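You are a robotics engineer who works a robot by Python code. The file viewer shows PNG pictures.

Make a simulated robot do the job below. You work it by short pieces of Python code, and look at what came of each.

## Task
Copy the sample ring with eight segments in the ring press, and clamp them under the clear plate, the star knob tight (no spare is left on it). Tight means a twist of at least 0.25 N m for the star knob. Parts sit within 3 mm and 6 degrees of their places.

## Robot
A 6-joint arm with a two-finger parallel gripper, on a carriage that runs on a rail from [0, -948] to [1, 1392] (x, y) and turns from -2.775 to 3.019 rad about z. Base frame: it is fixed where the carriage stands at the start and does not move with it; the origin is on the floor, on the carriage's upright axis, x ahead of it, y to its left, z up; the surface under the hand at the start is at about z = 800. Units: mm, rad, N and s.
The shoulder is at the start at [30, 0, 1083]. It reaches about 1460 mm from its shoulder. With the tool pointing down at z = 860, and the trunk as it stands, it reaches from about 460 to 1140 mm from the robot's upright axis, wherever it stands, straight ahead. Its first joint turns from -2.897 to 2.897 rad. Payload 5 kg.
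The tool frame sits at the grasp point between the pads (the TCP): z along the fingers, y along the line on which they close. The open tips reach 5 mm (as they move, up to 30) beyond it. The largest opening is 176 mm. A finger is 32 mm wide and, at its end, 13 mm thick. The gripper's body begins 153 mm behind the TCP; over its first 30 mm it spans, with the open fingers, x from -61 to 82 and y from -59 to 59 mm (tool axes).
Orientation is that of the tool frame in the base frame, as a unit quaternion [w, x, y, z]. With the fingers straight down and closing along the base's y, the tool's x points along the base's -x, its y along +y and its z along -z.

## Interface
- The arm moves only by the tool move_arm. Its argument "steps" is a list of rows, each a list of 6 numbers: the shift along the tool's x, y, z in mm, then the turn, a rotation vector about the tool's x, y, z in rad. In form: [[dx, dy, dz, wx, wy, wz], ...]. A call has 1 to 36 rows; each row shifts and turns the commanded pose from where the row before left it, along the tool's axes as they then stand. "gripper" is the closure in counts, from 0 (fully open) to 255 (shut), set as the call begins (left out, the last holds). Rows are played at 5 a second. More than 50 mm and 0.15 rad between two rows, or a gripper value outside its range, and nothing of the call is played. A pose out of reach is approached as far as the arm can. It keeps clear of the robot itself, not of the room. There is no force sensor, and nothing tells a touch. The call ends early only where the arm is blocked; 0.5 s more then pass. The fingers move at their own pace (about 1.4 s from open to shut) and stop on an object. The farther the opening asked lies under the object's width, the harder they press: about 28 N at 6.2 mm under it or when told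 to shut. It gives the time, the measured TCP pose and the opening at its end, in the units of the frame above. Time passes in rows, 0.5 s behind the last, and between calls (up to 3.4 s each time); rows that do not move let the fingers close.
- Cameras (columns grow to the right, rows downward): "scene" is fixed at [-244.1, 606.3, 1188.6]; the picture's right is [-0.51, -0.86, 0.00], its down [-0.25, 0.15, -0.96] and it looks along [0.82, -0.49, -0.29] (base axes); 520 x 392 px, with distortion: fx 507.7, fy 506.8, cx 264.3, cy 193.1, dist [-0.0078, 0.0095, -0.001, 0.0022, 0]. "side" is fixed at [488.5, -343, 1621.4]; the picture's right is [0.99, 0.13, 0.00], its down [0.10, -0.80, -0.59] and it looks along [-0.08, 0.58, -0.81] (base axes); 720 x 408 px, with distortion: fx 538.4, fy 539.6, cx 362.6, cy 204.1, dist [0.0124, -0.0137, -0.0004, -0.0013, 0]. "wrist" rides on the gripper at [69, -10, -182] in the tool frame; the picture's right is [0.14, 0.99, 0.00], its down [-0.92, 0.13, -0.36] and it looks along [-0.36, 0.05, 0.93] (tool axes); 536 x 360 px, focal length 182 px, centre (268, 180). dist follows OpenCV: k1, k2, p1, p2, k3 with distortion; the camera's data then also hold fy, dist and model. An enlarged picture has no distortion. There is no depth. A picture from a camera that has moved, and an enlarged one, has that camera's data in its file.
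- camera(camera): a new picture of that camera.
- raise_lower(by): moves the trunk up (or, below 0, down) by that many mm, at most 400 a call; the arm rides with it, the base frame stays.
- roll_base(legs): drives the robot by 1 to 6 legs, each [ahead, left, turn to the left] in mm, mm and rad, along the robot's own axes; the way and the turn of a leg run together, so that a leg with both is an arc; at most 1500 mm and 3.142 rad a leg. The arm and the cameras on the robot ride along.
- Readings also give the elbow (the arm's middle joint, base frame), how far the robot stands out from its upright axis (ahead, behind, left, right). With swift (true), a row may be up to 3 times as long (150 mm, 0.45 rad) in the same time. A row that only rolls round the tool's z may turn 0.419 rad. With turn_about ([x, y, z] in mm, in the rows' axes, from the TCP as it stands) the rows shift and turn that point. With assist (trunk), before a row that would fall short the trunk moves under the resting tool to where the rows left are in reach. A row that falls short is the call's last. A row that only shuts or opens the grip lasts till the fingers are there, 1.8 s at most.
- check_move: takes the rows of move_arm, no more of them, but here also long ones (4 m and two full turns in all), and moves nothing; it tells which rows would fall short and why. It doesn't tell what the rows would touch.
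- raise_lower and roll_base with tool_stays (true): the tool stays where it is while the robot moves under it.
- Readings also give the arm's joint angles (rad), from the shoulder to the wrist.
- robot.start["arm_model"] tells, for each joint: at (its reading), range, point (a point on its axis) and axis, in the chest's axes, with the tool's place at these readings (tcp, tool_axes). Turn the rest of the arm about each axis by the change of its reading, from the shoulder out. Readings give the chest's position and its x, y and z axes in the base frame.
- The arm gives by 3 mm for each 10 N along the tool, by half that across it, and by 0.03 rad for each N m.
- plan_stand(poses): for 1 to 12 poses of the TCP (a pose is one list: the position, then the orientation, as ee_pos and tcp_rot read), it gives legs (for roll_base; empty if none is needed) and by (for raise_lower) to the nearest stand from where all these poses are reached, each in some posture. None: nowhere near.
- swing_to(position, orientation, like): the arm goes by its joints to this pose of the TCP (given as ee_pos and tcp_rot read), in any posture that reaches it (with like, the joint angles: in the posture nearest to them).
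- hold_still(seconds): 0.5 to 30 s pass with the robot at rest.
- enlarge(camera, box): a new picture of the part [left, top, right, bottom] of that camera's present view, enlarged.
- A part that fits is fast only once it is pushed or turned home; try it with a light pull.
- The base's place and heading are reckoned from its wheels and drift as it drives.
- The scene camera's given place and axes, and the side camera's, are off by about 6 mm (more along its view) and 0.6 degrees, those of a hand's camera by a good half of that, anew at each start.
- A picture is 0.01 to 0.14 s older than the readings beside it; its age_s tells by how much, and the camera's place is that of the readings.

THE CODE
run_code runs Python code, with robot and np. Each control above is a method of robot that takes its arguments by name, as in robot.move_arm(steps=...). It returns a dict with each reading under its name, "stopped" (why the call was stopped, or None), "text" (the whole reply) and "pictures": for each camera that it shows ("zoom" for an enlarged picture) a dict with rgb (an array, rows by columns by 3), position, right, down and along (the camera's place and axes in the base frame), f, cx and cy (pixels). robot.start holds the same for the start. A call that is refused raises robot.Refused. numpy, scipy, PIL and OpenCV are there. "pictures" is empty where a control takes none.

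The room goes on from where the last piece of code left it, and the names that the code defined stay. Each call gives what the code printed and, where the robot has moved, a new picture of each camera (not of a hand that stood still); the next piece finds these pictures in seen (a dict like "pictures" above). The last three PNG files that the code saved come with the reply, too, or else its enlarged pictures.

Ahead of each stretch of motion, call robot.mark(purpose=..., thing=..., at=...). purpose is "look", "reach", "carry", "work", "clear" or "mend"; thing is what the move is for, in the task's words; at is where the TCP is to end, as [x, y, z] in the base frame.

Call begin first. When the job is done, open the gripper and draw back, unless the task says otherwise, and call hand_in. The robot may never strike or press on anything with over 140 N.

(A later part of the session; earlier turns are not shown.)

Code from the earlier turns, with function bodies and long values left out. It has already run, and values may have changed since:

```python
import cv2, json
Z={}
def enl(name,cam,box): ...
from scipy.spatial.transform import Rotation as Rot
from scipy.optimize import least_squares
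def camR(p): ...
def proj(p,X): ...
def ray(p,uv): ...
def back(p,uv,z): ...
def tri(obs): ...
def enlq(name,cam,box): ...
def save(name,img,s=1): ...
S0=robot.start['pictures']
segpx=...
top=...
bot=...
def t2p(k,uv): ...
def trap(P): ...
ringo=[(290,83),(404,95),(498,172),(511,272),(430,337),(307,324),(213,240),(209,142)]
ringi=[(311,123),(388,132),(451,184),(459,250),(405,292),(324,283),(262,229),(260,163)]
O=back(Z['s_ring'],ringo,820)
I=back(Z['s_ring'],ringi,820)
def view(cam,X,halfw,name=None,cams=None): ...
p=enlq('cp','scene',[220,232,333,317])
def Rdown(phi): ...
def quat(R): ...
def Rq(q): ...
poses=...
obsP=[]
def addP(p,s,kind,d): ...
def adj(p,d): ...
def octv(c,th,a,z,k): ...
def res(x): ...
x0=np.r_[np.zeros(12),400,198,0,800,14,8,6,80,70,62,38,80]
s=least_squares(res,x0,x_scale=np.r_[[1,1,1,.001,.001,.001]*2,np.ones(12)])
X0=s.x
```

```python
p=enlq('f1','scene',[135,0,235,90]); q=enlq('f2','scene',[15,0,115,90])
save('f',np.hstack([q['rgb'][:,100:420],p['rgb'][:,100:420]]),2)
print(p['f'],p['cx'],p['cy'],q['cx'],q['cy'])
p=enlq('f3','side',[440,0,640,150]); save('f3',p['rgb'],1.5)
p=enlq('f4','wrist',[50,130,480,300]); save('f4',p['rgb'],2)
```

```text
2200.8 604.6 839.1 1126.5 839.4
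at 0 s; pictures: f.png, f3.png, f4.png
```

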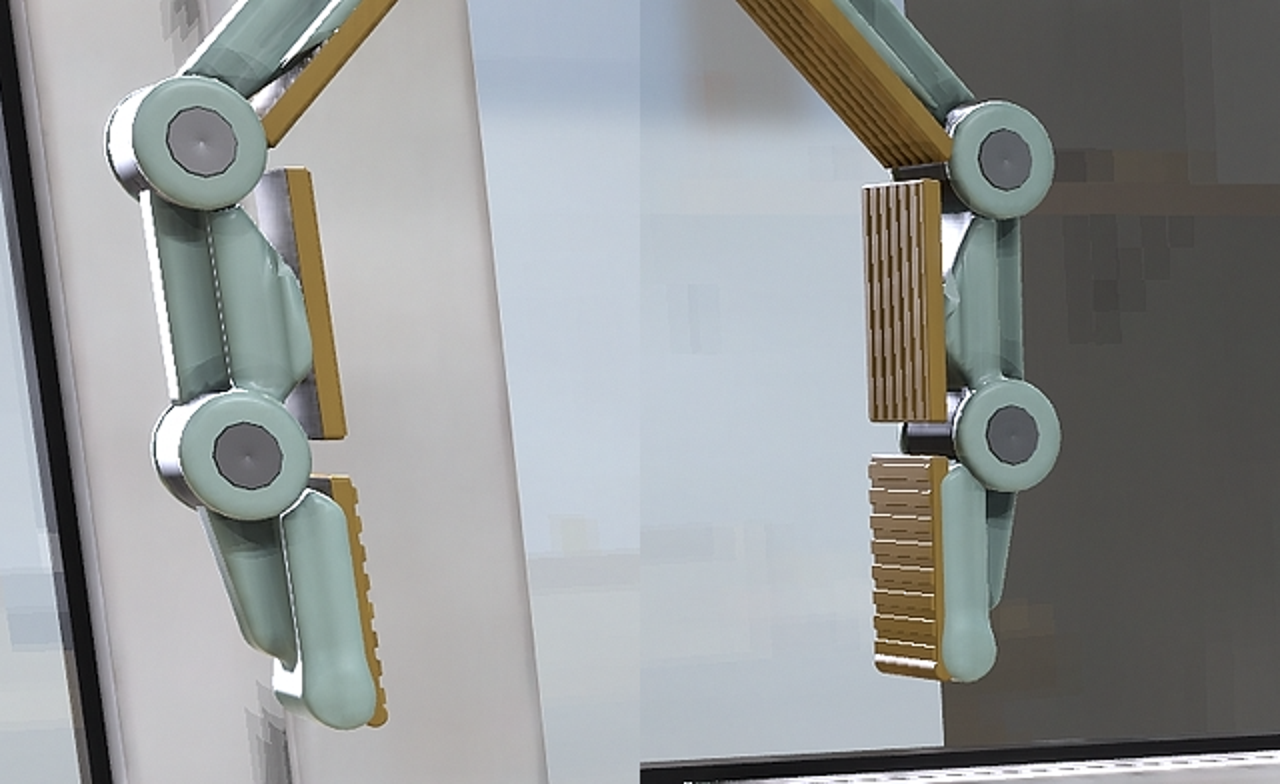

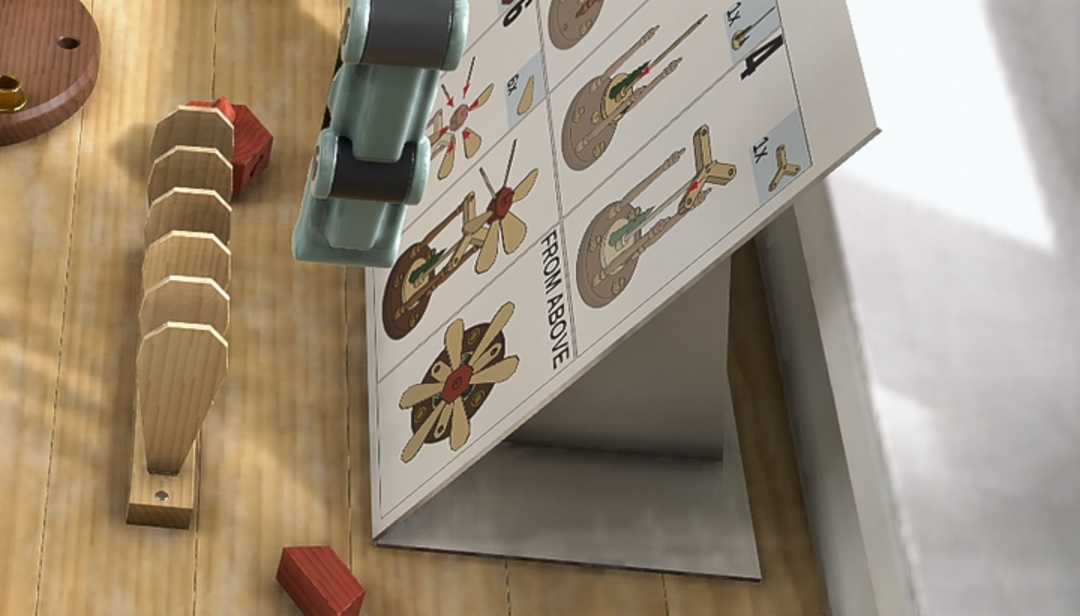

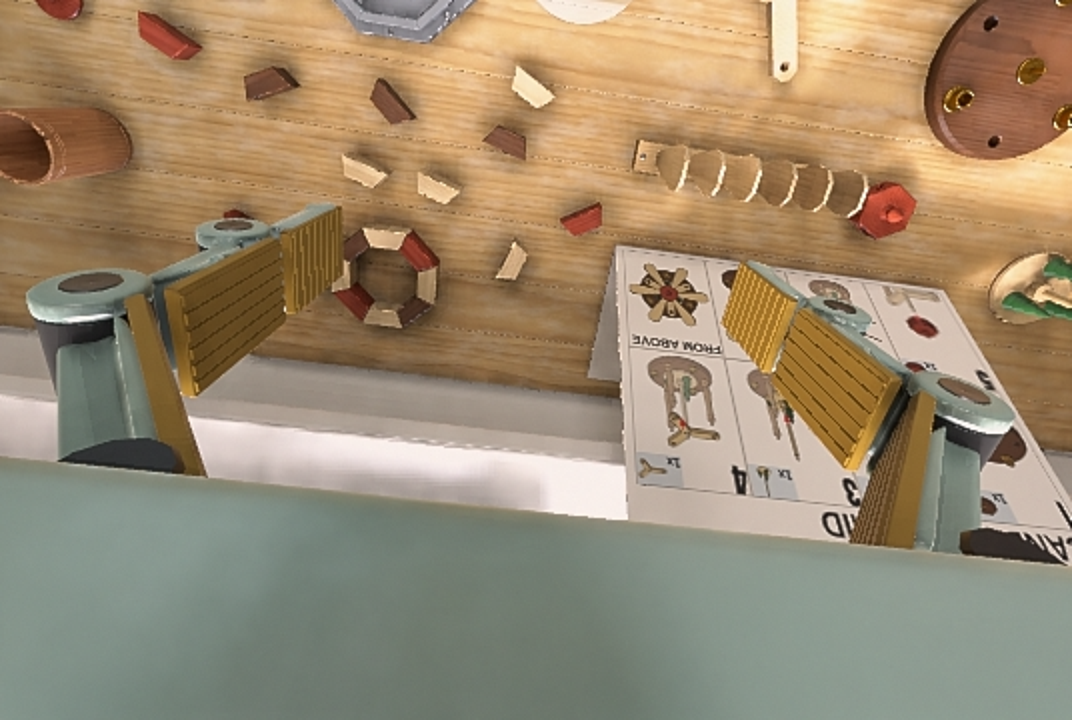

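```python
from scipy.ndimage import map_coordinates, gaussian_filter
T8=np.tan(np.pi/8)
class Poly:
    """prism from a ccw polygon, z0..z1, in its own frame"""
    def __init__(s,xy,z0,z1):
        xy=np.array(xy,float); n=len(xy); s.edges=[]; N=[]
        for i in range(n):
            e=xy[(i+1)%n]-xy[i]; N.append(np.array([e[1],-e[0],0])/np.linalg.norm(e))
        up=np.array([0,0,1.])
        for i in range(n):
            a,b=xy[i],xy[(i+1)%n]
            s.edges.append((np.r_[a,z1],np.r_[b,z1],N[i],up,'top'))
            s.edges.append((np.r_[a,z0],np.r_[b,z0],N[i],-up,'bot'))
            s.edges.append((np.r_[a,z0],np.r_[a,z1],N[i],N[i-1],'vert'))
        s.N=np.array(N+[up,-up]); s.d=np.array([N[i][:2]@xy[i] for i in range(n)]+[z1,-z0])
    def hits(s,C,P,eps=0.3):
        D=P-C; den=D@s.N.T; num=(s.d-eps)-s.N@C
        with np.errstate(divide='ignore',invalid='ignore'): t=num/den
        lo=np.where(den<0,t,-np.inf).max(1); hi=np.where(den>0,t,np.inf).min(1)
        return (lo<hi)&(lo<1)&(hi>0)
def segpoly(L=50.,w=21.,h=22.):
    S=L-2*w*T8   # own x: outward normal (to the long side), origin at the bottom's middle
    return Poly([(w/2,-L/2),(w/2,L/2),(-w/2,S/2),(-w/2,-S/2)],0,h)
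def octxy(a): return [octv((0,0),0,a,0,k)[:2] for k in range(8)]
def pressedges(hb=14,hw=7.6,hc=5.8,ao=71.63,ai=62.4,ab=39.44,aB=81.84):
    E=[];up=np.array([0,0,1.])
    for k in range(8):
        an=np.radians(45*(k+1)); n=np.array([np.cos(an),np.sin(an),0])
        def e(a,z,n1,n2,nm): E.append((octv((0,0),0,a,z,k),octv((0,0),0,a,z,k+1),n1,n2,nm))
        e(ao,hb+hw,n,up,'wot'); e(ao,hb,n,n,'wob'); e(ai,hb,-n,-n,'wib'); e(ab,hb,n,n,'bb'); e(aB,0,n,n,'base')
    return E
def pressocc():
    O=[Poly(octxy(81.84),0,14),Poly(octxy(39.44),14,20.5),Poly(octxy(4),14,80)]
    for k in range(8):
        O.append(Poly([octv((0,0),0,71.63,0,k)[:2],octv((0,0),0,71.63,0,k+1)[:2],octv((0,0),0,62.6,0,k+1)[:2],octv((0,0),0,62.6,0,k)[:2]],14,21.3))
    return O
POCC=pressocc()
def Tm(R,t): T=np.eye(4);T[:3,:3]=R;T[:3,3]=t;return T
def Tz(x,y,z,deg): return Tm(Rot.from_euler('z',deg,degrees=True).as_matrix(),[x,y,z])
def Td(d): return Tm(Rot.from_rotvec(d[3:6]).as_matrix(),d[:3])
def ap(T,P): return np.asarray(P)@T[:3,:3].T+T[:3,3]
def setcam(p,T):
    q=dict(p); q['right'],q['down'],q['along']=T[:3,:3].T; q['position']=T[:3,3]; return q
def camT(p): return Tm(camR(p).T,p['position'])
def visible(p,T,edges,occ,minpx=14):
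    """list of (edge index,t0,t1): longest unhidden stretch"""
    C=p['position']; H,W=p['rgb'].shape[:2]; out=[]; ts=np.linspace(0.1,0.9,17)
    occ=[(o,np.linalg.inv(To)) for o,To in occ]
    for i,(a,b,n1,n2,nm) in enumerate(edges):
        A,B=ap(T,a),ap(T,b); v=C-(A+B)/2; v/=np.linalg.norm(v)
        f1,f2=v@T[:3,:3]@n1,v@T[:3,:3]@n2
        if max(f1,f2)<0.12: continue
        if 0<min(f1,f2)<0.12: continue
        P=A+ts[:,None]*(B-A); 
        if ((P-C)@p['along']).min()<20: continue
        uv=proj(p,P); ok=(uv[:,0]>8)&(uv[:,0]<W-8)&(uv[:,1]>8)&(uv[:,1]<H-8)
        for o,Ti in occ:
            if ok.any(): ok&=~o.hits(ap(Ti,C),ap(Ti,P))
        best=(0,0);st=None
        for j,o in enumerate(np.r_[ok,False]):
            if o and st is None: st=j
            if not o and st is not None:
                if j-st>best[1]-best[0]: best=(st,j)
                st=None
        if best[1]-best[0]<4: continue
        j0,j1=best[0],best[1]-1
        if np.linalg.norm(uv[j1]-uv[j0])<minpx: continue
        out.append((i,ts[j0],ts[j1]))
    return out
def sm(p):
    if 'sm' not in p: p['sm']=gaussian_filter(np.sqrt(p['rgb'].astype(float)/255)*255,(0.7,0.7,0))
    return p['sm']
def profile(p,u0,u1,w,N=21):
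    e=(u1-u0)/np.linalg.norm(u1-u0); n=np.array([-e[1],e[0]]); off=np.arange(-w-1,w+1.01,0.5)
    pts=u0+np.linspace(0,1,N)[:,None]*(u1-u0); G=pts[:,None,:]+off[None,:,None]*n
    im=sm(p); I=np.stack([map_coordinates(im[...,c],[G[...,1]-.5,G[...,0]-.5],order=1,mode='nearest') for c in range(3)],-1)
    return (I[:,4:]-I[:,:-4])/2,off[2:-2],n
def findedge(p,u0,u1,w,tilt=1.5):
    g,off,n=profile(p,u0,u1,w); N=g.shape[0]; best=(0,0,0); s=np.linspace(-1,1,N); M=len(off)
    for tl in np.arange(-tilt,tilt+.01,0.25):
        idx=np.clip(np.arange(M)[None,:]+2*tl*s[:,None],0,M-1.001); i0=idx.astype(int); fr=(idx-i0)[...,None]
        gg=g[np.arange(N)[:,None],i0]*(1-fr)+g[np.arange(N)[:,None],i0+1]*fr
        sc=np.linalg.norm(gg.mean(0),axis=1); sw=sc*np.exp(-0.5*(off/(w*0.9))**2)*(1-0.02*abs(tl))
        loc=np.r_[False,(sc[1:-1]>=sc[:-2])&(sc[1:-1]>=sc[2:]),False]; sw=sw*loc; j=np.argmax(sw)
        if sw[j]>best[0]:
            d=(sc[j-1]-sc[j+1])/(2*(sc[j-1]-2*sc[j]+sc[j+1])-1e-9); best=(sw[j],off[j]+0.5*d,tl,sc[j])
    if best[0]<2.0: return None
    return u0+n*(best[1]-best[2]),u1+n*(best[1]+best[2]),best[3]
def shift2d(p,T,edges,vis,w):
    sh=np.arange(-w,w+.1,1.);SX,SY=np.meshgrid(sh,sh);tot=np.zeros_like(SX)
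    for i,t0,t1 in vis:
        a,b=edges[i][:2]; u0,u1=proj(p,ap(T,[a+t0*(b-a),a+t1*(b-a)])); g,off,n=profile(p,u0,u1,1.5*w+2)
        sc=gaussian_filter(np.sqrt(np.linalg.norm(g.mean(0),axis=1)),2); tot+=np.interp(SX*n[0]+SY*n[1],off,sc)*np.sqrt(np.linalg.norm(u1-u0))
    j=np.unravel_index(np.argmax(tot),tot.shape); return np.array([SX[j],SY[j]])
def detect(p,T,edges,occ,w=3,coarse=0,tilt=1.5):
    vis=visible(p,T,edges,occ); out=[]
    if not vis: return out
    s=shift2d(p,T,edges,vis,coarse) if coarse else 0
    for i,t0,t1 in vis:
        a,b=edges[i][:2]; u0,u1=proj(p,ap(T,[a+t0*(b-a),a+t1*(b-a)]))+s
        r=findedge(p,u0,u1,w,tilt)
        if r: out.append((i,r[0],r[1],min(1,r[2]/8)*min(1,np.linalg.norm(u1-u0)/50)**.5))
    return out
def eres(p,T,edges,det):
    if not det: return np.zeros(0)
    I=[d[0] for d in det]; A=proj(p,ap(T,[edges[i][0] for i in I])); B=proj(p,ap(T,[edges[i][1] for i in I]))
    e=B-A; n=np.c_[-e[:,1],e[:,0]]/np.linalg.norm(e,axis=1)[:,None]; w=np.array([d[3] for d in det])
    return np.r_[((np.array([d[1] for d in det])-A)*n).sum(1)*w,((np.array([d[2] for d in det])-A)*n).sum(1)*w]
def draw(p,items,s=2,crop=None):
    im=cv2.resize(p['rgb'],None,fx=s,fy=s,interpolation=cv2.INTER_CUBIC)
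    for T,edges,occ,col in items:
        for i,t0,t1 in visible(p,T,edges,occ,4):
            a,b=edges[i][:2]; u=proj(p,ap(T,[a+t0*(b-a),a+t1*(b-a)]))*s-.5
            cv2.line(im,tuple((u[0]*16).astype(int).tolist()),tuple((u[1]*16).astype(int).tolist()),col,1,cv2.LINE_AA,4)
    return im
# first estimates
CAM={'side':camT(adj(S0['side'],X0[:6])),'scene':camT(adj(S0['scene'],X0[6:12]))}
ZT=X0[15]; PR=np.array([X0[12],X0[13],X0[14]])
SEG={}
for k in top:
    p=setcam(Z['s_'+k],CAM['side']); r=trap(back(p,[t2p(k,x) for x in top[k]],ZT+22)); SEG[k]=np.array([r[4][0],r[4][1],r[5]])
def fixview(cam,X,half=None):
    half=half or (60 if cam=='side' else 43.4)
    return view(cam,X,half,cams={cam:setcam(S0[cam],CAM[cam])})
PICS0=[]
for k,v in SEG.items():
    for cam in CAM: PICS0.append((cam,k,fixview(cam,[v[0],v[1],ZT+11])))
for cam in CAM:
    for dx,dy in [(-35,-35),(35,-35),(-35,35),(35,35)]: PICS0.append((cam,'press',fixview(cam,[PR[0]+dx,PR[1]+dy,ZT+18])))
KP={(cam,k):fixview(cam,X) for cam in CAM for k,X in [('knob',[404,46,812]),('plate',[377,381,812]),('rod',[402,199,850])]}
print(SEG); print(robot.start['ee_pos'],robot.start['tcp_rot'])
print(robot.check_move(steps=[[0,0,100,0,0,0]]))
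```

```text
{'L1': array([513.33, 345.59, 150.04]), 'D1': array([568.31, 327.76, -17.57]), 'R1': array([ 644.73,  424.5 , -148.55]), 'L2': array([ 705.2 ,  350.18, -107.35]), 'L3': array([630.62, 254.01, 161.49]), 'L4': array([623.6 , 173.6 , 162.25]), 'D2': array([549.45, 200.68, 135.69]), 'D3': array([545.03,  74.49,  24.53]), 'R2': array([517.96, -23.38, 150.36]), 'R3': array([716.09,  27.41, -94.06])}
[591.1, 369.3, 1137.9] [0.0, 0.001, 1.0, 0.0]
{'stopped': None, 'text': 'every row is in reach', 'every row is in reach': '', 'pictures': {}}
at 0 s; pictures: scene, wrist, side, 070_zoom.png, 071_zoom.png, 072_zoom.png
```

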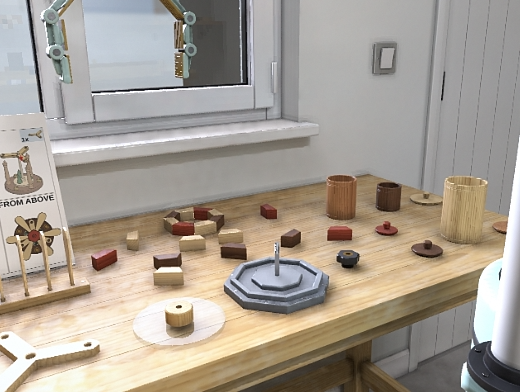

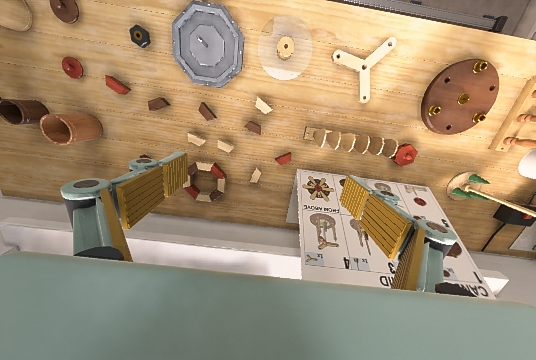

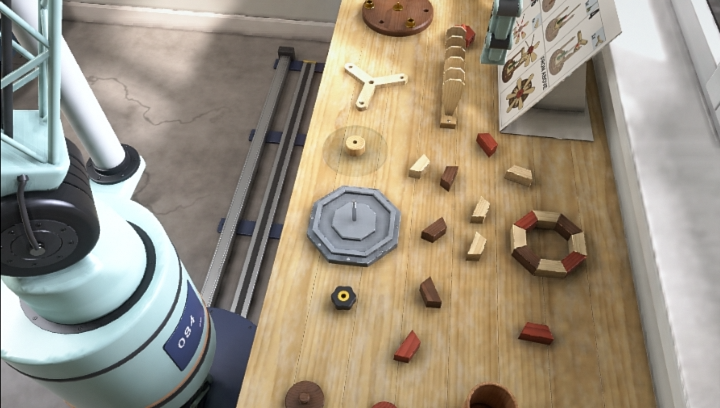

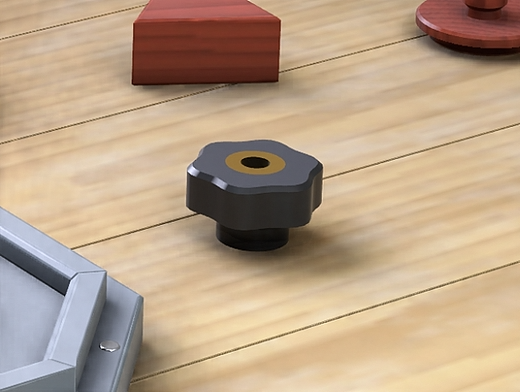

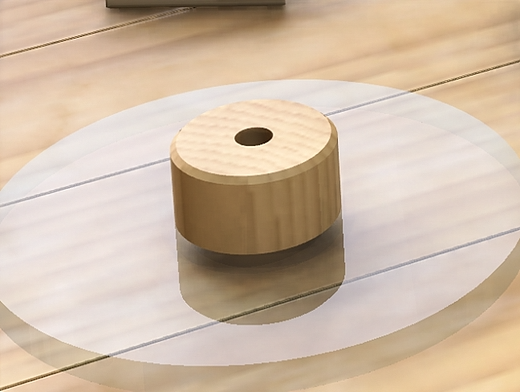

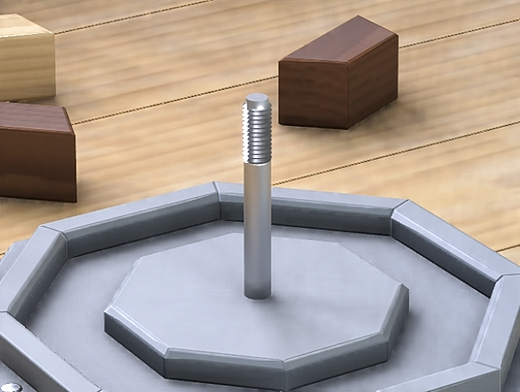

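```python
names=list(SEG); CAM0={c:camT(S0[c]) for c in CAM}
def unpack(x):
    cam={'side':CAM0['side']@Td(x[:6]),'scene':CAM0['scene']@Td(x[6:12])}
    zt=x[12]; Ts={'press':Tz(x[13],x[14],zt,x[15])}
    for i,k in enumerate(names): Ts[k]=Tz(x[26+3*i],x[27+3*i],zt,x[28+3*i])
    return cam,Ts,segpoly(*x[16:19]),pressedges(x[19],x[20],5.8,*x[21:25])
def d6(T): return np.r_[T[:3,3],Rot.from_matrix(T[:3,:3]).as_rotvec()]
x=np.r_[d6(np.linalg.inv(CAM0['side'])@CAM['side']),d6(np.linalg.inv(CAM0['scene'])@CAM['scene']),ZT,PR,50,21,22,14,7.6,71.63,62.4,39.44,81.84,0,np.ravel([SEG[k] for k in names])]
def occs(Ts,sp): return [(sp,Ts[k]) for k in names]+[(o,Ts['press']) for o in POCC]
for it,(co,w) in enumerate([(14,4),(0,3),(0,2.5)]):
    cam,Ts,sp,pe=unpack(x); oc=occs(Ts,sp)
    D=[detect(setcam(p,cam[c]),Ts[k],pe if k=='press' else sp.edges,oc,w,co if k!='press' else 0) for c,k,p in PICS0]
    def f(x):
        cam,Ts,sp,pe=unpack(x)
        r=[eres(setcam(p,cam[c]),Ts[k],pe if k=='press' else sp.edges,d)/0.7 for (c,k,p),d in zip(PICS0,D)]
        pr=np.array([4,4,6,.007,.007,.007])
        return np.r_[np.concatenate(r),x[:6]/pr,x[6:12]/pr,(x[12]-800)/3,x[25]]
    s=least_squares(f,x,loss='soft_l1',x_scale='jac',max_nfev=15); x=s.x
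    print(it,len(s.fun),np.median(abs(s.fun)),np.std(s.fun))
print(x[:3],np.degrees(x[3:6]),x[6:9],np.degrees(x[9:12]));print(x[12:25]); print(dict(zip(names,x[26:].reshape(-1,3))))
XA=x.copy(); cam,Ts,sp,pe=unpack(x); oc=occs(Ts,sp)
ims=[]
for c,k,p in PICS0:
    if k in('D3','L3','R3'):
        im=draw(setcam(p,cam[c]),[(Ts[k],sp.edges,oc,(0,255,0))],1.5); H,W=im.shape[:2]; ims.append(im[H//2-170:H//2+170,W//2-190:W//2+190])
save('o',np.vstack([np.hstack(ims[0::2]),np.hstack(ims[1::2])]))
```

```text
0 542 0.4599258081638582 1.2060201863848878
1 412 0.4623346406426849 0.8403858324847175
2 412 0.4634128114285265 0.7816328403129748
[-0.34 -1.99 -2.17] [-0.2  -0.08  0.22] [0.5  0.58 2.55] [ 0.4  -0.19  0.49]
[  799.47   401.41   198.28    -0.15    50.15    21.37    23.1   1664.4  -1642.79    71.74    62.48    39.48    82.1 ]
{'L1': array([512.32, 343.07, 150.24]), 'D1': array([567.2 , 325.45, -16.4 ]), 'R1': array([ 643.68,  422.45, -148.2 ]), 'L2': array([ 703.62,  347.92, -108.34]), 'L3': array([629.37, 251.96, 161.04]), 'L4': array([622.53, 171.59, 162.05]), 'D2': array([548.57, 198.95, 136.78]), 'D3': array([544.12,  72.99,  24.56]), 'R2': array([517.19, -24.99, 150.9 ]), 'R3': array([715.02,  25.75, -94.32])}
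at 0 s; pictures: o.png
```

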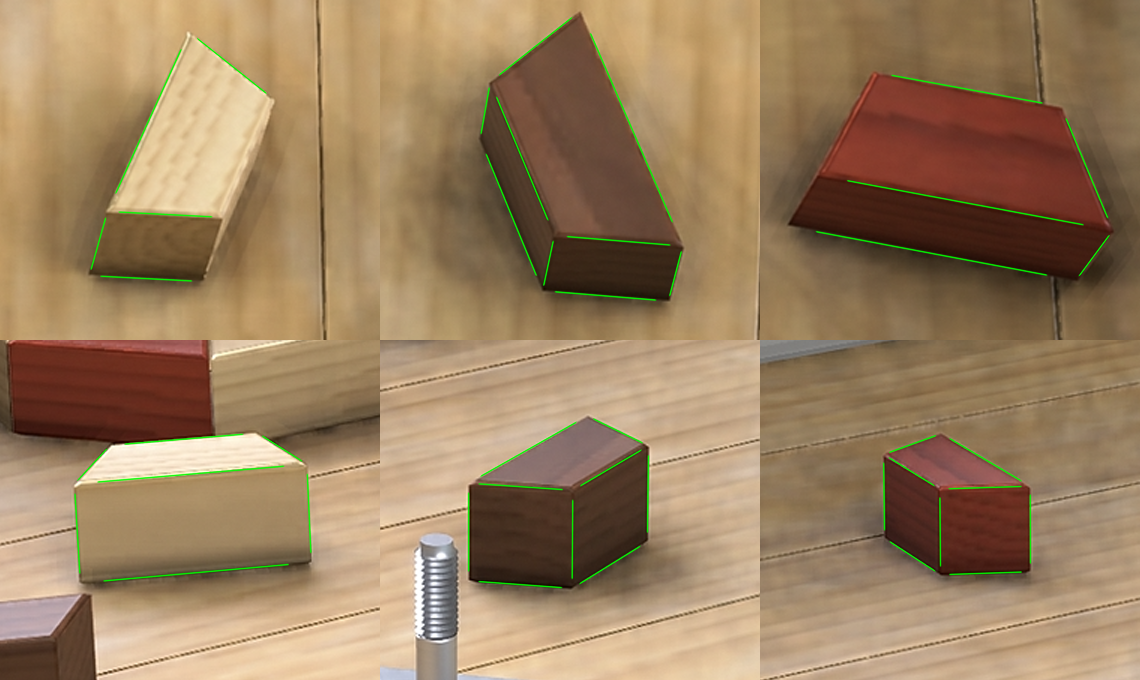

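```python
x=XA.copy(); x[19:21]=14,7.6
cam,Ts,sp,pe=unpack(x); oc=occs(Ts,sp); ims=[]
for c,k,p in PICS0:
    if k=='press':
        q=setcam(p,cam[c]); d=detect(q,Ts[k],pe,oc,3); r=eres(q,Ts[k],pe,d)
        print(c,[(pe[i[0]][4],round(r[j],1),round(r[j+len(d)],1),round(i[3],1)) for j,i in enumerate(d)].__repr__().replace('np.float64',''))
        ims.append(draw(q,[(Ts[k],pe,oc,(0,255,0))],1)[:392])
save('o',np.hstack([ims[0],ims[4]]))
```

```text
side [('wot', (0.1), (0.1), (0.7)), ('wib', (-1.6), (-1.6), 1.0), ('wib', (-0.7), (-0.7), (0.9)), ('wot', (0.3), (0.3), 1.0), ('wot', (-0.2), (-0.2), 1.0), ('wob', (-2.3), (-2.3), (0.9)), ('bb', (1.0), (1.0), 1.0), ('base', (0.1), (0.1), (0.8)), ('wot', (0.0), (0.0), 1.0), ('wob', (0.5), (0.5), 1.0), ('bb', (0.3), (0.3), 1.0), ('base', (-0.6), (-0.6), 1.0), ('wot', (0.5), (0.5), 1.0), ('wob', (1.1), (1.1), 1.0), ('bb', (0.6), (0.6), 1.0), ('base', (-0.4), (-0.4), 1.0)]
side [('wib', (-1.5), (-1.5), (1.0)), ('wot', (0.2), (0.2), 1.0), ('wib', (-1.4), (-1.4), (0.5)), ('wot', (-0.1), (-0.1), 1.0), ('wob', (-2.1), (-2.1), (0.9)), ('bb', (1.2), (1.2), 1.0), ('base', (0.2), (0.2), (0.8)), ('wot', (0.3), (0.3), 1.0), ('wob', (0.8), (0.8), 1.0), ('bb', (0.5), (0.5), 1.0), ('base', (-0.4), (-0.4), 1.0), ('wot', (0.6), (0.6), 1.0), ('wob', (1.3), (1.3), 1.0), ('bb', (0.7), (0.7), 1.0), ('base', (-0.3), (-0.3), 1.0)]
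side [('wot', (0.4), (0.4), 1.0), ('wib', (-1.4), (-1.4), 1.0), ('wot', (-0.6), (-0.6), 1.0), ('wib', (-0.8), (-0.8), 1.0), ('wot', (-0.4), (-0.4), 1.0), ('wib', (-0.7), (-0.7), 1.0), ('wot', (0.4), (0.4), 1.0), ('wib', (-1.5), (-1.5), (0.6)), ('wot', (-0.2), (-0.2), (0.8)), ('bb', (0.9), (0.9), 1.0), ('bb', (0.4), (0.4), (0.9))]
side [('wot', (0.2), (0.2), 1.0), ('wib', (-1.5), (-1.5), 1.0), ('wot', (-0.7), (-0.7), 1.0), ('wib', (-1.0), (-1.0), 1.0), ('wot', (-0.5), (-0.5), 1.0), ('wib', (-0.8), (-0.8), 1.0), ('wot', (-0.2), (-0.2), (0.7)), ('bb', (1.0), (1.0), 1.0), ('bb', (0.2), (0.2), (0.7)), ('bb', (0.6), (0.6), 1.0)]
scene [('wot', (-0.1), (-0.1), 1.0), ('wob', (2.2), (2.2), 1.0), ('bb', (1.9), (1.9), 1.0), ('wot', (-0.7), (-0.7), 1.0), ('wob', (-0.3), (-0.3), 1.0), ('bb', (1.9), (1.9), 1.0), ('base', (1.1), (1.1), 1.0), ('wot', (0.2), (0.2), 1.0), ('wib', (-1.9), (-1.9), 1.0), ('wot', (0.1), (0.1), 1.0), ('wib', (-1.7), (-1.7), 1.0)]
scene [('wib', (-1.8), (-1.8), (0.8)), ('wot', (0.7), (0.7), (0.8)), ('wob', (1.3), (1.3), (0.8)), ('bb', (1.4), (1.4), 1.0), ('wot', (0.0), (0.0), 1.0), ('bb', (2.1), (2.1), 1.0), ('wot', (-0.5), (-0.5), 1.0), ('wob', (-0.2), (-0.2), 1.0), ('bb', (2.1), (2.1), 1.0), ('bb', (0.9), (2.0), (0.7)), ('wot', (-0.0), (-0.0), 1.0), ('wib', (-2.1), (-2.1), 1.0), ('wot', (-0.1), (-0.1), 1.0), ('wib', (-2.0), (-2.0), 1.0), ('wot', (-0.2), (-0.2), 1.0), ('wib', (-2.2), (-2.2), 1.0)]
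scene [('wot', (-0.5), (-0.5), (0.9)), ('wib', (-1.9), (-1.9), 1.0), ('wot', (0.7), (0.7), 1.0), ('wob', (1.4), (1.4), 1.0), ('bb', (1.2), (1.2), 1.0), ('base', (0.0), (0.0), 1.0), ('wot', (-0.3), (-0.3), 1.0), ('wob', (2.1), (2.1), 1.0), ('bb', (1.8), (1.8), 1.0), ('base', (1.2), (1.2), 1.0), ('wot', (-0.9), (-0.9), 1.0), ('wob', (-0.5), (-0.5), 1.0), ('bb', (1.7), (1.7), 1.0), ('base', (1.0), (1.0), 1.0), ('wot', (0.2), (0.2), (1.0)), ('wib', (-1.8), (-1.8), 1.0), ('wib', (-1.7), (-1.7), 1.0), ('wot', (0.3), (0.3), 1.0), ('wib', (-1.8), (-1.8), 1.0)]
scene [('wot', (-0.5), (-0.5), (1.0)), ('wib', (-2.0), (-2.0), 1.0), ('wot', (0.6), (0.6), 1.0), ('wob', (1.2), (1.2), 1.0), ('bb', (1.1), (1.1), 1.0), ('base', (-0.2), (-0.2), 1.0), ('wot', (-0.4), (-0.4), 1.0), ('wob', (1.9), (1.9), 1.0), ('bb', (1.7), (1.7), 1.0), ('bb', (1.6), (1.6), (0.9)), ('wot', (0.0), (0.0), 1.0), ('wib', (-1.7), (-1.7), 1.0), ('wot', (0.1), (0.1), 1.0), ('wib', (-1.9), (-1.9), 1.0)]
at 0 s; pictures: o.png
```

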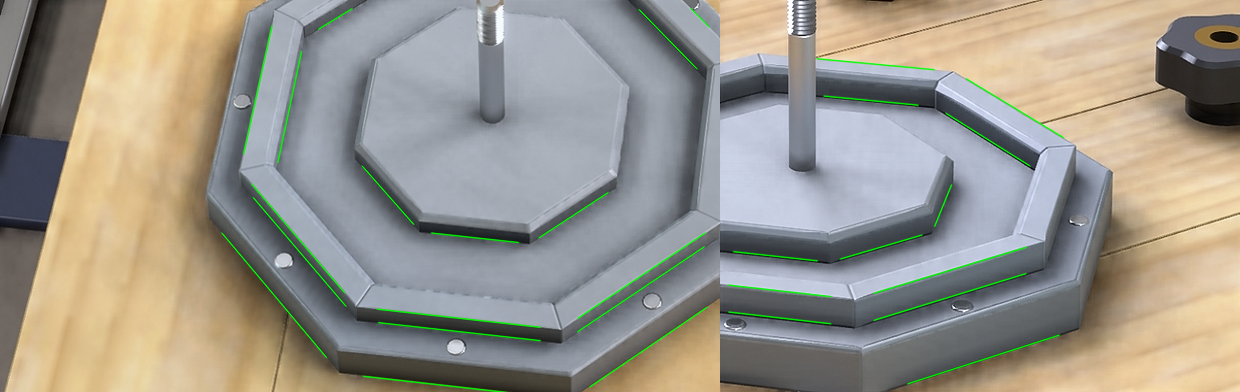

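```python
def findedge(p,u0,u1,w,tilt=1.5):
    g,off,n=profile(p,u0,u1,w); N=g.shape[0]; best=(0,0,0); s=np.linspace(-1,1,N); M=len(off)
    def score(tl):
        idx=np.clip(np.arange(M)[None,:]+2*tl*s[:,None],0,M-1.001); i0=idx.astype(int); fr=(idx-i0)[...,None]
        gg=g[np.arange(N)[:,None],i0]*(1-fr)+g[np.arange(N)[:,None],i0+1]*fr
        return gg
    for tl in np.arange(-tilt,tilt+.01,0.5):
        gg=score(tl); sc=np.linalg.norm(gg.mean(0),axis=1); sw=sc*np.exp(-0.5*(off/(w*0.9))**2)
        loc=np.r_[False,(sc[1:-1]>=sc[:-2])&(sc[1:-1]>=sc[2:]),False]; sw=sw*loc; j=np.argmax(sw)
        if sw[j]>best[0]: best=(sw[j],j,tl,sc[j])
    if best[0]<2.0: return None
    _,j,tl,st=best; gg=score(tl); v=gg.mean(0)[j]; v/=np.linalg.norm(v); o=[]
    for sl in (slice(0,N//2+1),slice(N//2,N)):
        sc=gg[sl].mean(0)@v; lo=max(1,j-2); jj=lo+np.argmax(sc[lo:min(M-1,j+3)])
        d=np.clip((sc[jj-1]-sc[jj+1])/(2*(sc[jj-1]-2*sc[jj]+sc[jj+1])-1e-9),-1,1); o.append(off[jj]+0.5*d)
    return u0+(u1-u0)*.25+n*(o[0]-tl/2),u0+(u1-u0)*.75+n*(o[1]+tl/2),st
x=XA.copy(); x[19:21]=14,7.6; xd=x[16:25].copy()
xs=np.r_[[1,1,1,.001,.001,.001]*2,np.ones(len(x)-12)]
for it,(co,w) in enumerate([(0,3.5),(0,2.5)]):
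    cam,Ts,sp,pe=unpack(x); oc=occs(Ts,sp)
    D=[detect(setcam(p,cam[c]),Ts[k],pe if k=='press' else sp.edges,oc,w) for c,k,p in PICS0]
    s=least_squares(lambda x:np.r_[f(x),(x[16:25]-xd)/1.0],x,loss='soft_l1',x_scale=xs,max_nfev=15); x=s.x
    print(it,len(s.fun),np.median(abs(s.fun)),np.std(s.fun))
print(x[:3],np.degrees(x[3:6]),x[6:9],np.degrees(x[9:12]));print(x[12:25]); print(dict(zip(names,x[26:].reshape(-1,3))))
XA=x.copy(); cam,Ts,sp,pe=unpack(x); CAM=cam
cs=lambda n,c:setcam(Z[n],cam[c])
print('rod',tri([(cs('sp','side'),(359,86.5)),(cs('cp','scene'),(657/2.5,119/2.5))]))
print('plate',tri([(cs('s_plate','side'),(359.5,181)),(cs('c_plate','scene'),(255,157))]))
print('knob',tri([(cs('s_knob','side'),(320.5,204)),(cs('c_knob','scene'),(256.5,173))]))
print('card',back(setcam(S0['side'],cam['side']),[(499,133),(594,141)],800))
p=Z['f3']; print(tri([(setcam(p,cam['side']),(880/1.5,131/1.5)),(setcam(S0['scene'],cam['scene']),(42,113))]))
```

```text
0 547 0.421422666657951 0.8629404532565941
1 421 0.43973441232231336 0.7818913217537518
[-0.34 -1.99 -2.21] [-0.2  -0.08  0.22] [0.49 0.64 2.56] [ 0.41 -0.19  0.49]
[799.49 401.48 198.29  -0.24  50.12  21.35  23.17  14.02   7.62  71.75  62.48  39.48  82.09]
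{'L1': array([512.38, 343.06, 150.07]), 'D1': array([567.26, 325.46, -16.34]), 'R1': array([ 643.74,  422.47, -148.21]), 'L2': array([ 703.64,  347.93, -108.1 ]), 'L3': array([629.42, 251.94, 160.82]), 'L4': array([622.53, 171.59, 161.76]), 'D2': array([548.64, 198.97, 136.77]), 'D3': array([544.2 ,  73.02,  24.52]), 'R2': array([517.25, -24.99, 150.72]), 'R3': array([715.09,  25.75, -94.25])}
rod (array([401.38, 198.41, 879.23]), [0.11613575752554937, 0.11613575752548255])
plate (array([377.71, 379.56, 827.37]), [0.2620793705306334, 0.26207937053052777])
knob (array([404.41,  46.03, 823.28]), [0.23069569011655044, 0.23069569011668833])
card [[669.2  466.51 800.  ]
 [862.74 467.78 800.  ]]
(array([ 821.75,  469.23, 1061.56]), [0.8980026728471089, 0.8980026728471368])
at 0 s; pictures: none, as the robot has not moved
```

```python
robot.mark(purpose='reach',thing='dark segment',at=[544,73,840])
r=robot.roll_base(legs=[[0,-280,0]])
print(r['text']); LAST=r
```

```text
time: 1.9
ee_pos: [591.4, 85.4, 1138.8]
tcp_rot: [0.0, -0.001, 1.0, 0.003]
grip_width: 176.3
joint angles: [-0.578, 0.323, 0.0, 1.81, 0.007, 1.004, 0.574]
elbow: [237.4, -147.2, 1685.9]
trunk travel left (down, up): [-50.0, 300.0]
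robot x, y, heading: [-3.9, -279.9, -0.002]
stands out: [661.0, 247.0, 1904.0, 896.0]
chest position: [-0.7, -283.0, 1082.3]
chest axes: [[1.0, -0.0001, 0.0], [0.0001, 1.0, 0.0004], [0.0, -0.0004, 1.0]]
at 2 s; pictures: scene, wrist, side
```

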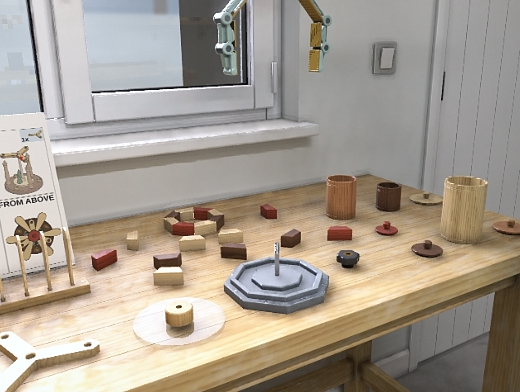

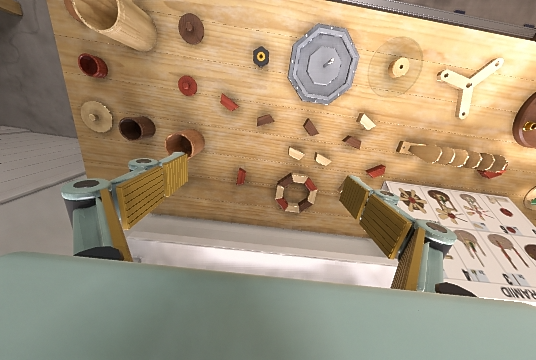

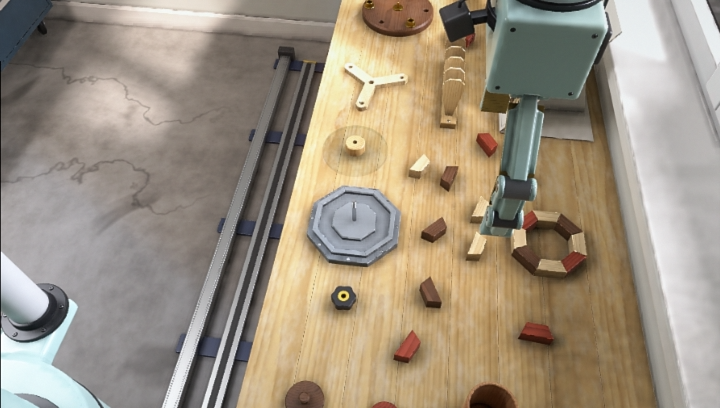

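```python
POCC[0]=Poly(octxy(81.84),0,13)
x=XA.copy()
for it,(co,w) in enumerate([(0,3.5),(0,2.5)]):
    cam,Ts,sp,pe=unpack(x); oc=occs(Ts,sp)
    D=[detect(setcam(p,cam[c]),Ts[k],pe if k=='press' else sp.edges,oc,w) for c,k,p in PICS0]
    s=least_squares(lambda x:np.r_[f(x),(x[16:25]-xd)/1.0],x,loss='soft_l1',x_scale=xs,max_nfev=15); x=s.x
    print(it,len(s.fun),np.median(abs(s.fun)),np.std(s.fun))
print(x[12:25]); XA=x.copy(); CAM,OBJ,SP,PE=unpack(x); ZT=x[12]; HB=x[19]; HS=x[18]
def toolT(r): return Tm(Rq(r['tcp_rot']),r['ee_pos'])
w=robot.camera(camera='wrist')['pictures']['wrist']; print({a:b for a,b in w.items() if a!='rgb'})
X_nom=np.linalg.inv(Tm(Rq(robot.start['tcp_rot']),robot.start['ee_pos']))@camT(S0['wrist']); print(np.round(X_nom,4).tolist())
print(np.round(np.linalg.inv(toolT(LAST))@camT(w),4).tolist())
def wview(Tc,X,half=44.7):
    return view('wrist',X,half,cams={'wrist':setcam(S0['wrist'],Tc)})
def model(k): return PE if k=='press' else SP.edges
def allocc(skip=()): return [(SP,OBJ[k]) for k in names if k not in skip]+[(o,OBJ['press']) for o in POCC]
def fitcam(Tc,pics,occ,sched=((20,4),(0,3),(0,2.5)),prior=(8,.02)):
    T0=Tc.copy()
    for co,w in sched:
        D=[detect(setcam(p,Tc),OBJ[k],model(k),occ,w,co) for k,p in pics]
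        fr=lambda d:np.r_[np.concatenate([eres(setcam(p,T0@Td(d)),OBJ[k],model(k),e)/0.7 for (k,p),e in zip(pics,D)]),d[:3]/prior[0],d[3:]/prior[1]]
        s=least_squares(fr,d6(np.linalg.inv(T0)@Tc),loss='soft_l1',x_scale=[1,1,1,.003,.003,.003]); Tc=T0@Td(s.x)
    return Tc,s,D
Tc0=camT(w)
pics=[(k,wview(Tc0,OBJ[k][:3,3]+[0,0,12],50 if k=='press' else 44.7)) for k in ['press']+names]
Tc,s,D=fitcam(Tc0,pics,allocc())
print(s.x[:3],np.degrees(s.x[3:]),len(s.fun),np.median(abs(s.fun)),np.sqrt(np.diag(np.linalg.inv(s.jac.T@s.jac)))*[1,1,1,57,57,57])
print(Tc[:3,3]-Tc0[:3,3])
ST=[dict(Tr=Tc0@np.linalg.inv(X_nom),pics=pics,D=D,Tc=Tc)]
save('o',np.hstack([draw(setcam(pics[i][1],Tc),[(OBJ[k],model(k),allocc(),(0,255,0)) for k in OBJ],1) for i in (0,7)]))
```

```text
0 547 0.43251381585237464 0.8693355449550076
1 545 0.4009208486413536 0.7555838417991907
[799.32 401.73 198.07  -0.23  50.15  21.36  23.18  13.58   8.1   71.8   62.23  39.55  82.13]
{'position': array([ 522.5,   75.4, 1320.8]), 'right': array([-0.14,  0.99,  0.01]), 'down': array([0.92, 0.13, 0.36]), 'along': array([ 0.36,  0.06, -0.93]), 'f': 182.1, 'cx': 268.0, 'cy': 180.0, 'age_s': 0.086}
[[0.1394, -0.9227, -0.3594, 69.0811], [0.9902, 0.13, 0.0504, -9.5382], [0.0002, -0.3629, 0.9318, -183.7], [0.0, 0.0, 0.0, 1.0]]
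[[0.1361, -0.9227, -0.3606, 68.9188], [0.9907, 0.126, 0.0516, -8.77], [-0.0022, -0.3643, 0.9313, -182.0563], [0.0, 0.0, 0.0, 1.0]]
[-0. -0. -0.] [ 0. -0.  0.] 74 0.6504595804973728 [1.99 2.11 1.11 0.22 0.21 0.09]
[-0. -0.  0.]
at 2 s; pictures: o.png
```

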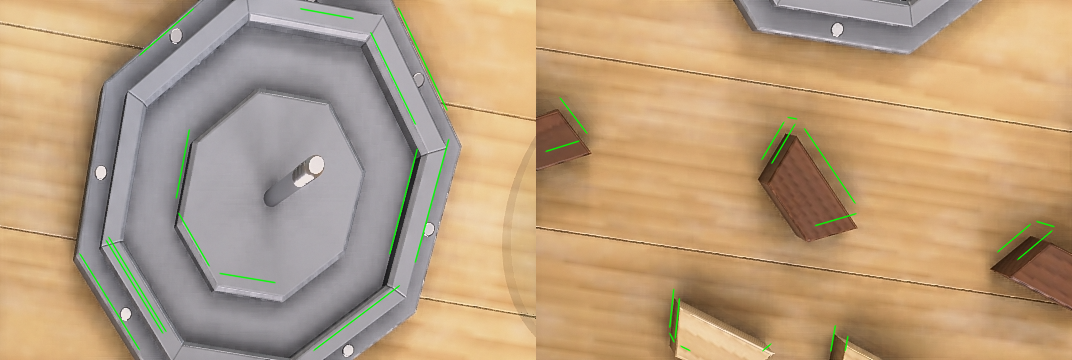

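```python
def visible(p,T,edges,occ,minpx=14):
    C=p['position']; H,W=p['rgb'].shape[:2]; out=[]; ts=np.linspace(0.08,0.92,22)
    occ=[(o,np.linalg.inv(To)) for o,To in occ]
    for i,(a,b,n1,n2,nm) in enumerate(edges):
        A,B=ap(T,a),ap(T,b); v=C-(A+B)/2; dist=np.linalg.norm(v); v/=dist
        f1,f2=v@T[:3,:3]@n1,v@T[:3,:3]@n2
        hh=20 if nm in('top','bot','vert') else 8
        thr=5/(hh*p['f']/dist)
        if max(f1,f2)<thr: continue
        if 0<min(f1,f2)<thr*0.8: continue
        P=A+ts[:,None]*(B-A)
        if ((P-C)@p['along']).min()<20: continue
        uv=proj(p,P); ok=(uv[:,0]>8)&(uv[:,0]<W-8)&(uv[:,1]>8)&(uv[:,1]<H-8)
        for o,Ti in occ:
            if ok.any(): ok&=~o.hits(ap(Ti,C),ap(Ti,P))
        best=(0,0);st=None
        for j,o in enumerate(np.r_[ok,False]):
            if o and st is None: st=j
            if not o and st is not None:
                if j-st>best[1]-best[0]: best=(st,j)
                st=None
        if best[1]-best[0]<3: continue
        j0,j1=best[0],best[1]-1
        if np.linalg.norm(uv[j1]-uv[j0])<minpx: continue
        out.append((i,ts[j0],ts[j1]))
    return out
def lsq(fr,x0,xs,**k):
    x0=np.array(x0,float); xs=np.array(xs,float)
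    s=least_squares(lambda y:fr(x0+(y-1)*xs),np.ones(len(x0)),loss='soft_l1',diff_step=1e-4,**k)
    s.x=x0+(s.x-1)*xs; s.sd=np.sqrt(np.diag(np.linalg.pinv(s.jac.T@s.jac)))*xs; return s
XS6=[1,1,1,.003,.003,.003]; DG=np.array([1,1,1,57.3,57.3,57.3])
def fitcam(Tc,pics,occ,sched=((20,4),(0,3),(0,2.5)),prior=(8,.02)):
    T0=Tc.copy()
    for co,w in sched:
        D=[detect(setcam(p,Tc),OBJ[k],model(k),occ,w,co) for k,p in pics]
        fr=lambda d:np.r_[np.concatenate([eres(setcam(p,T0@Td(d)),OBJ[k],model(k),e)/0.7 for (k,p),e in zip(pics,D)]),d[:3]/prior[0],d[3:]/prior[1]]
        s=lsq(fr,d6(np.linalg.inv(T0)@Tc),XS6); Tc=T0@Td(s.x)
    return Tc,s,D
Tc,s,D=fitcam(Tc0,pics,allocc())
print(s.x*DG,len(s.fun),np.median(abs(s.fun)),s.sd*DG)
print(Tc[:3,3]-Tc0[:3,3])
save('o',np.hstack([draw(setcam(pics[i][1],Tc),[(OBJ[k],model(k),allocc(),(0,255,0)) for k in OBJ],1) for i in (0,7)]))
# fingers in the fixed cameras
Tt=toolT(LAST)
pa=fixview('scene',ap(Tt,[0,100,-45]),50); pb=fixview('scene',ap(Tt,[0,-100,-45]),50); pc=fixview('side',ap(Tt,[0,-100,-45]),90)
FP0=(pa,pb,pc)
save('f',np.hstack([pa['rgb'][:,110:410],pb['rgb'][:,110:410],pc['rgb'][:392,210:510]]),1.6)
```

```text
[-2.4  -2.14 -6.63  0.31  0.18 -0.09] 114 0.38777729305779396 [0.86 0.83 0.5  0.09 0.09 0.03]
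[-4.04 -3.03  5.37]
at 2 s; pictures: o.png, f.png
```

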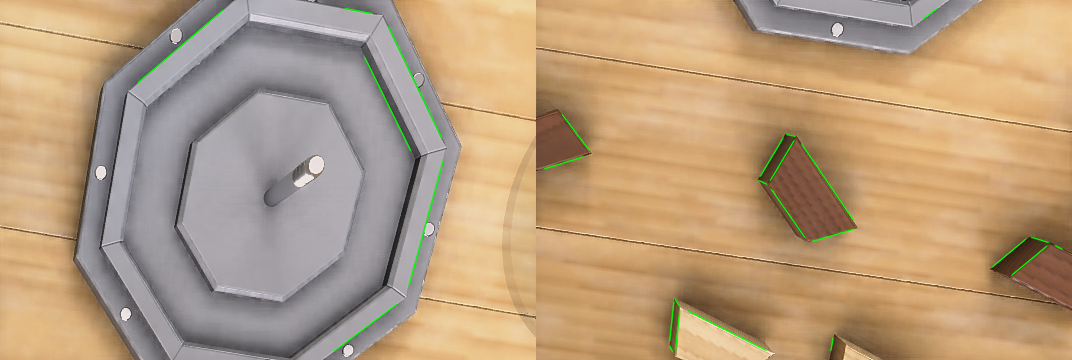

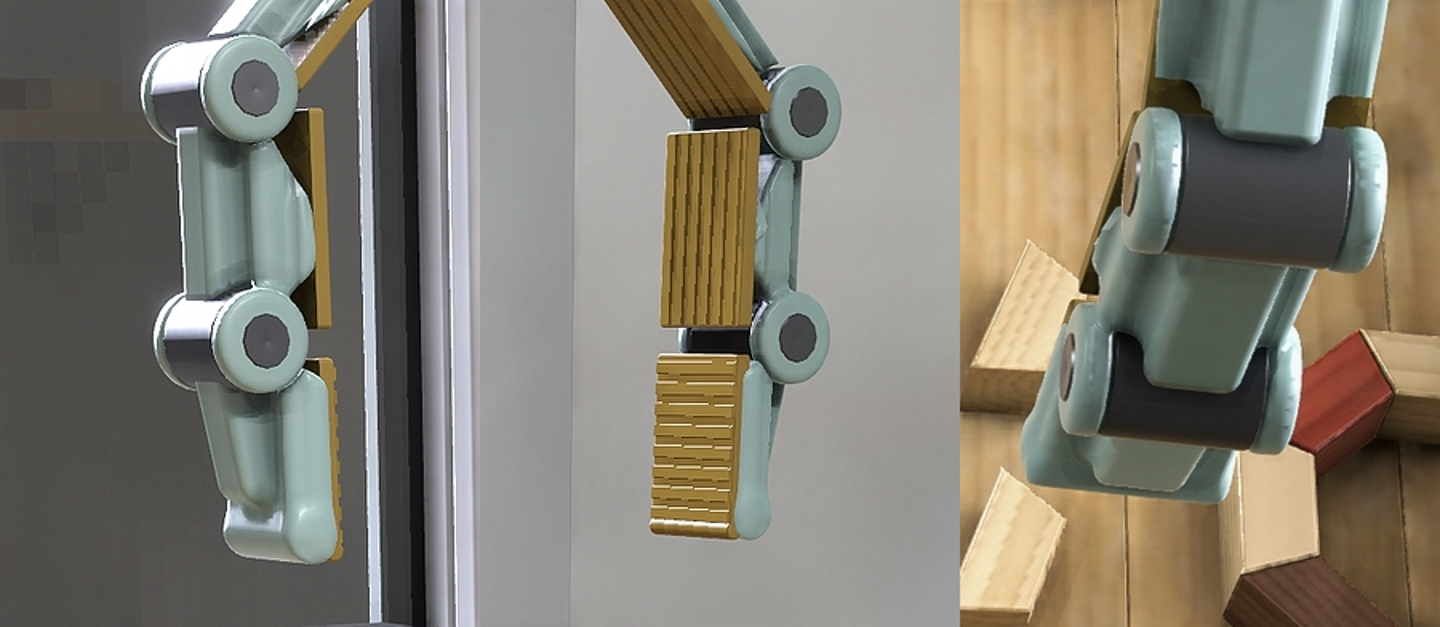

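```python
A=setcam(pa,CAM['scene']);B=setcam(pb,CAM['scene']);C=setcam(pc,CAM['side'])
fa=lambda u,v:(u/1.6+110,v/1.6); fb=lambda u,v:(u/1.6-300+110,v/1.6); fc=lambda u,v:(u/1.6-600+210,v/1.6)
Ti=np.linalg.inv(Tt)
for nm,b_,c_ in [('up',(808,111),(1130,178)),('low',(796,337),(1066,371))]:
    P,e=tri([(B,fb(*b_)),(C,fc(*c_))]); print(nm,P,ap(Ti,P),e)
xk=P[0]
def backx(p,uv,x): d=ray(p,uv)[0]; return p['position']+d*(x-p['position'][0])/d[0]
for nm,a_ in [('up+',(257,90)),('low+',(267,342)),('tip+',(313,564)),('padtip+',(340,559))]:
    P=backx(A,fa(*a_),xk); print(nm,P,ap(Ti,P))
for nm,a_ in [('tip-',(752,540)),('padtip-',(732,538))]:
    P=backx(B,fb(*a_),xk+1); print(nm,P,ap(Ti,P))
w1=enlq('w1','wrist',[55,135,205,235]); w2=enlq('w2','wrist',[325,160,475,260])
save('f',np.hstack([w1['rgb'],w2['rgb']]),1.4)
```

```text
up [ 571.41  -23.05 1228.09] [  20.2  -107.88  -89.94] [0.7108772334318866, 0.7108772334320195]
low [ 571.66  -21.88 1177.81] [  19.96 -107.    -39.65] [0.1929057273496016, 0.19290572734949782]
up+ [ 571.66  189.72 1228.28] [ 19.53 104.9  -88.85]
low+ [ 571.66  189.05 1178.54] [ 19.53 103.92 -39.11]
tip+ [ 571.66  179.56 1132.97] [19.55 94.16  6.39]
padtip+ [ 571.66  173.04 1133.76] [19.57 87.65  5.56]
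tip- [ 572.66  -11.33 1131.9 ] [ 18.94 -96.74   6.32]
padtip- [ 572.66   -5.47 1132.56] [ 18.92 -90.87   5.7 ]
at 2 s; pictures: f.png
```

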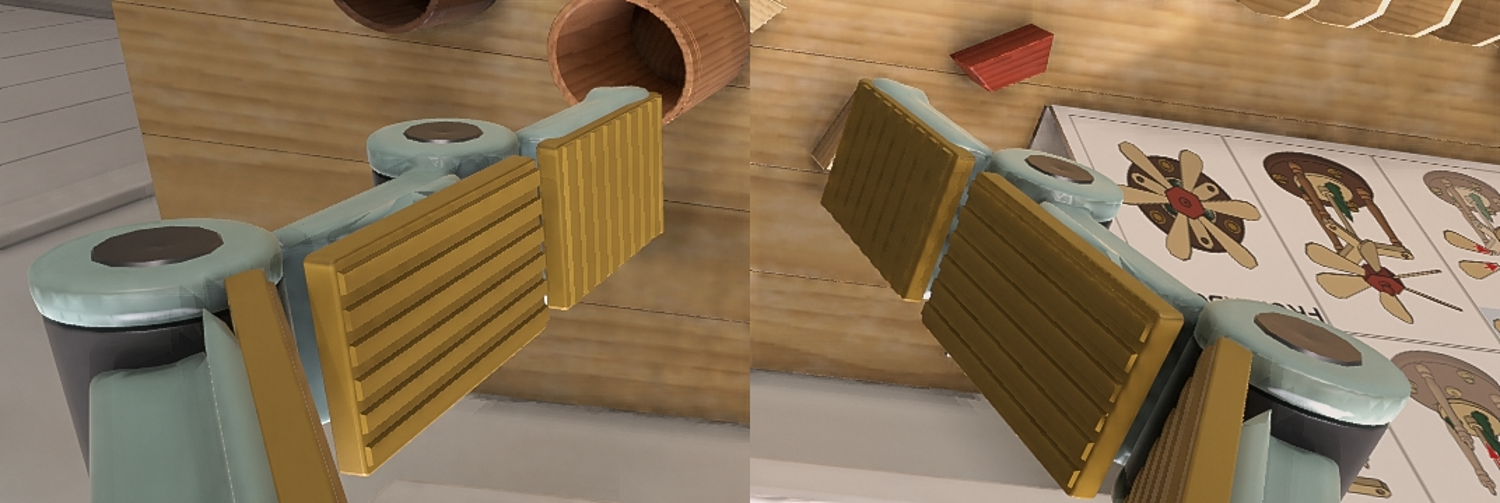

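```python
wobs=[(w1,(157/1.4,245/1.4),0,-1),(w1,(443/1.4,131/1.4),1,-1),(w2,(1307/1.4-536,339/1.4),0,1),(w2,(1059/1.4-536,168/1.4),1,1)]
fobs=[(B,fb(808,111),0,-1),(B,fb(796,337),1,-1),(C,fc(1130,178),0,-1),(C,fc(1066,371),1,-1),(A,fa(257,90),0,1),(A,fa(267,342),1,1)]
X_nom=Tm(X_nom[:3,:3],[69,-9.6,-182])
Tcmd=Tm(Rdown(180),[591.3,87,1138.5])
def fr(d):
    Tt_=Tcmd@Td(d[:6]); Xc=X_nom@Td(d[6:12]); xk,y0,y1,z0,z1=d[12:]
    K=lambda i,s:ap(Tt_,[xk,s*(y0,y1)[i],(z0,z1)[i]])
    Tcc=Tt_@Xc
    r=[(proj(p,K(i,s))[0]-uv)/1.0 for p,uv,i,s in fobs]+[(proj(setcam(p,Tcc),K(i,s))[0]-uv)/0.7 for p,uv,i,s in wobs]
    r+=[eres(setcam(p,Tcc),OBJ[k],model(k),e)/0.7 for (k,p),e in zip(pics,D)]
    return np.r_[np.concatenate(r),d[:3]/5,d[3:6]/.005,d[6:9]/3,d[9:12]/.005,(xk-17)/1.5,(z1+40.5)/.5]
s=lsq(fr,np.r_[np.zeros(12),17,106,105.5,-90,-40],np.r_[XS6,XS6,np.ones(5)])
print(s.x[:6]*DG,s.x[6:12]*DG,s.x[12:]); print(s.sd[:6]*DG,s.sd[6:12]*DG,s.sd[12:]); print(s.fun[:20])
XC=X_nom@Td(s.x[6:12]); print(XC[:3,3],(Tcmd@Td(s.x[:6]))[:3,3])
ST=[dict(name='roll',Tcmd=Tcmd.copy(),Tread=toolT(LAST),Tr2=Tc0@np.linalg.inv(X_nom),pics=pics,D=D,Tc=Tc)]
```

```text
[ 2.33 -3.78  0.2  -0.11  0.06  0.22] [-1.06  0.17 -5.74  0.11  0.59 -0.09] [ 17.02 106.5  105.63 -90.73 -40.43]
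[1.36 0.29 0.57 0.13 0.16 0.09] [0.73 1.28 0.75 0.16 0.19 0.05] [1.32 0.3  0.21 0.61 0.5 ]
[-1.08 -3.33  0.92 -2.35 -0.14  1.83 -0.21  0.73 -0.85 -3.04 -0.47 -1.32  0.33  0.55  0.26 -0.53  0.13 -0.99 -0.84  0.27]
[  70.76  -10.92 -187.41] [ 588.97   83.22 1138.3 ]
at 2 s; pictures: none, as the robot has not moved
```

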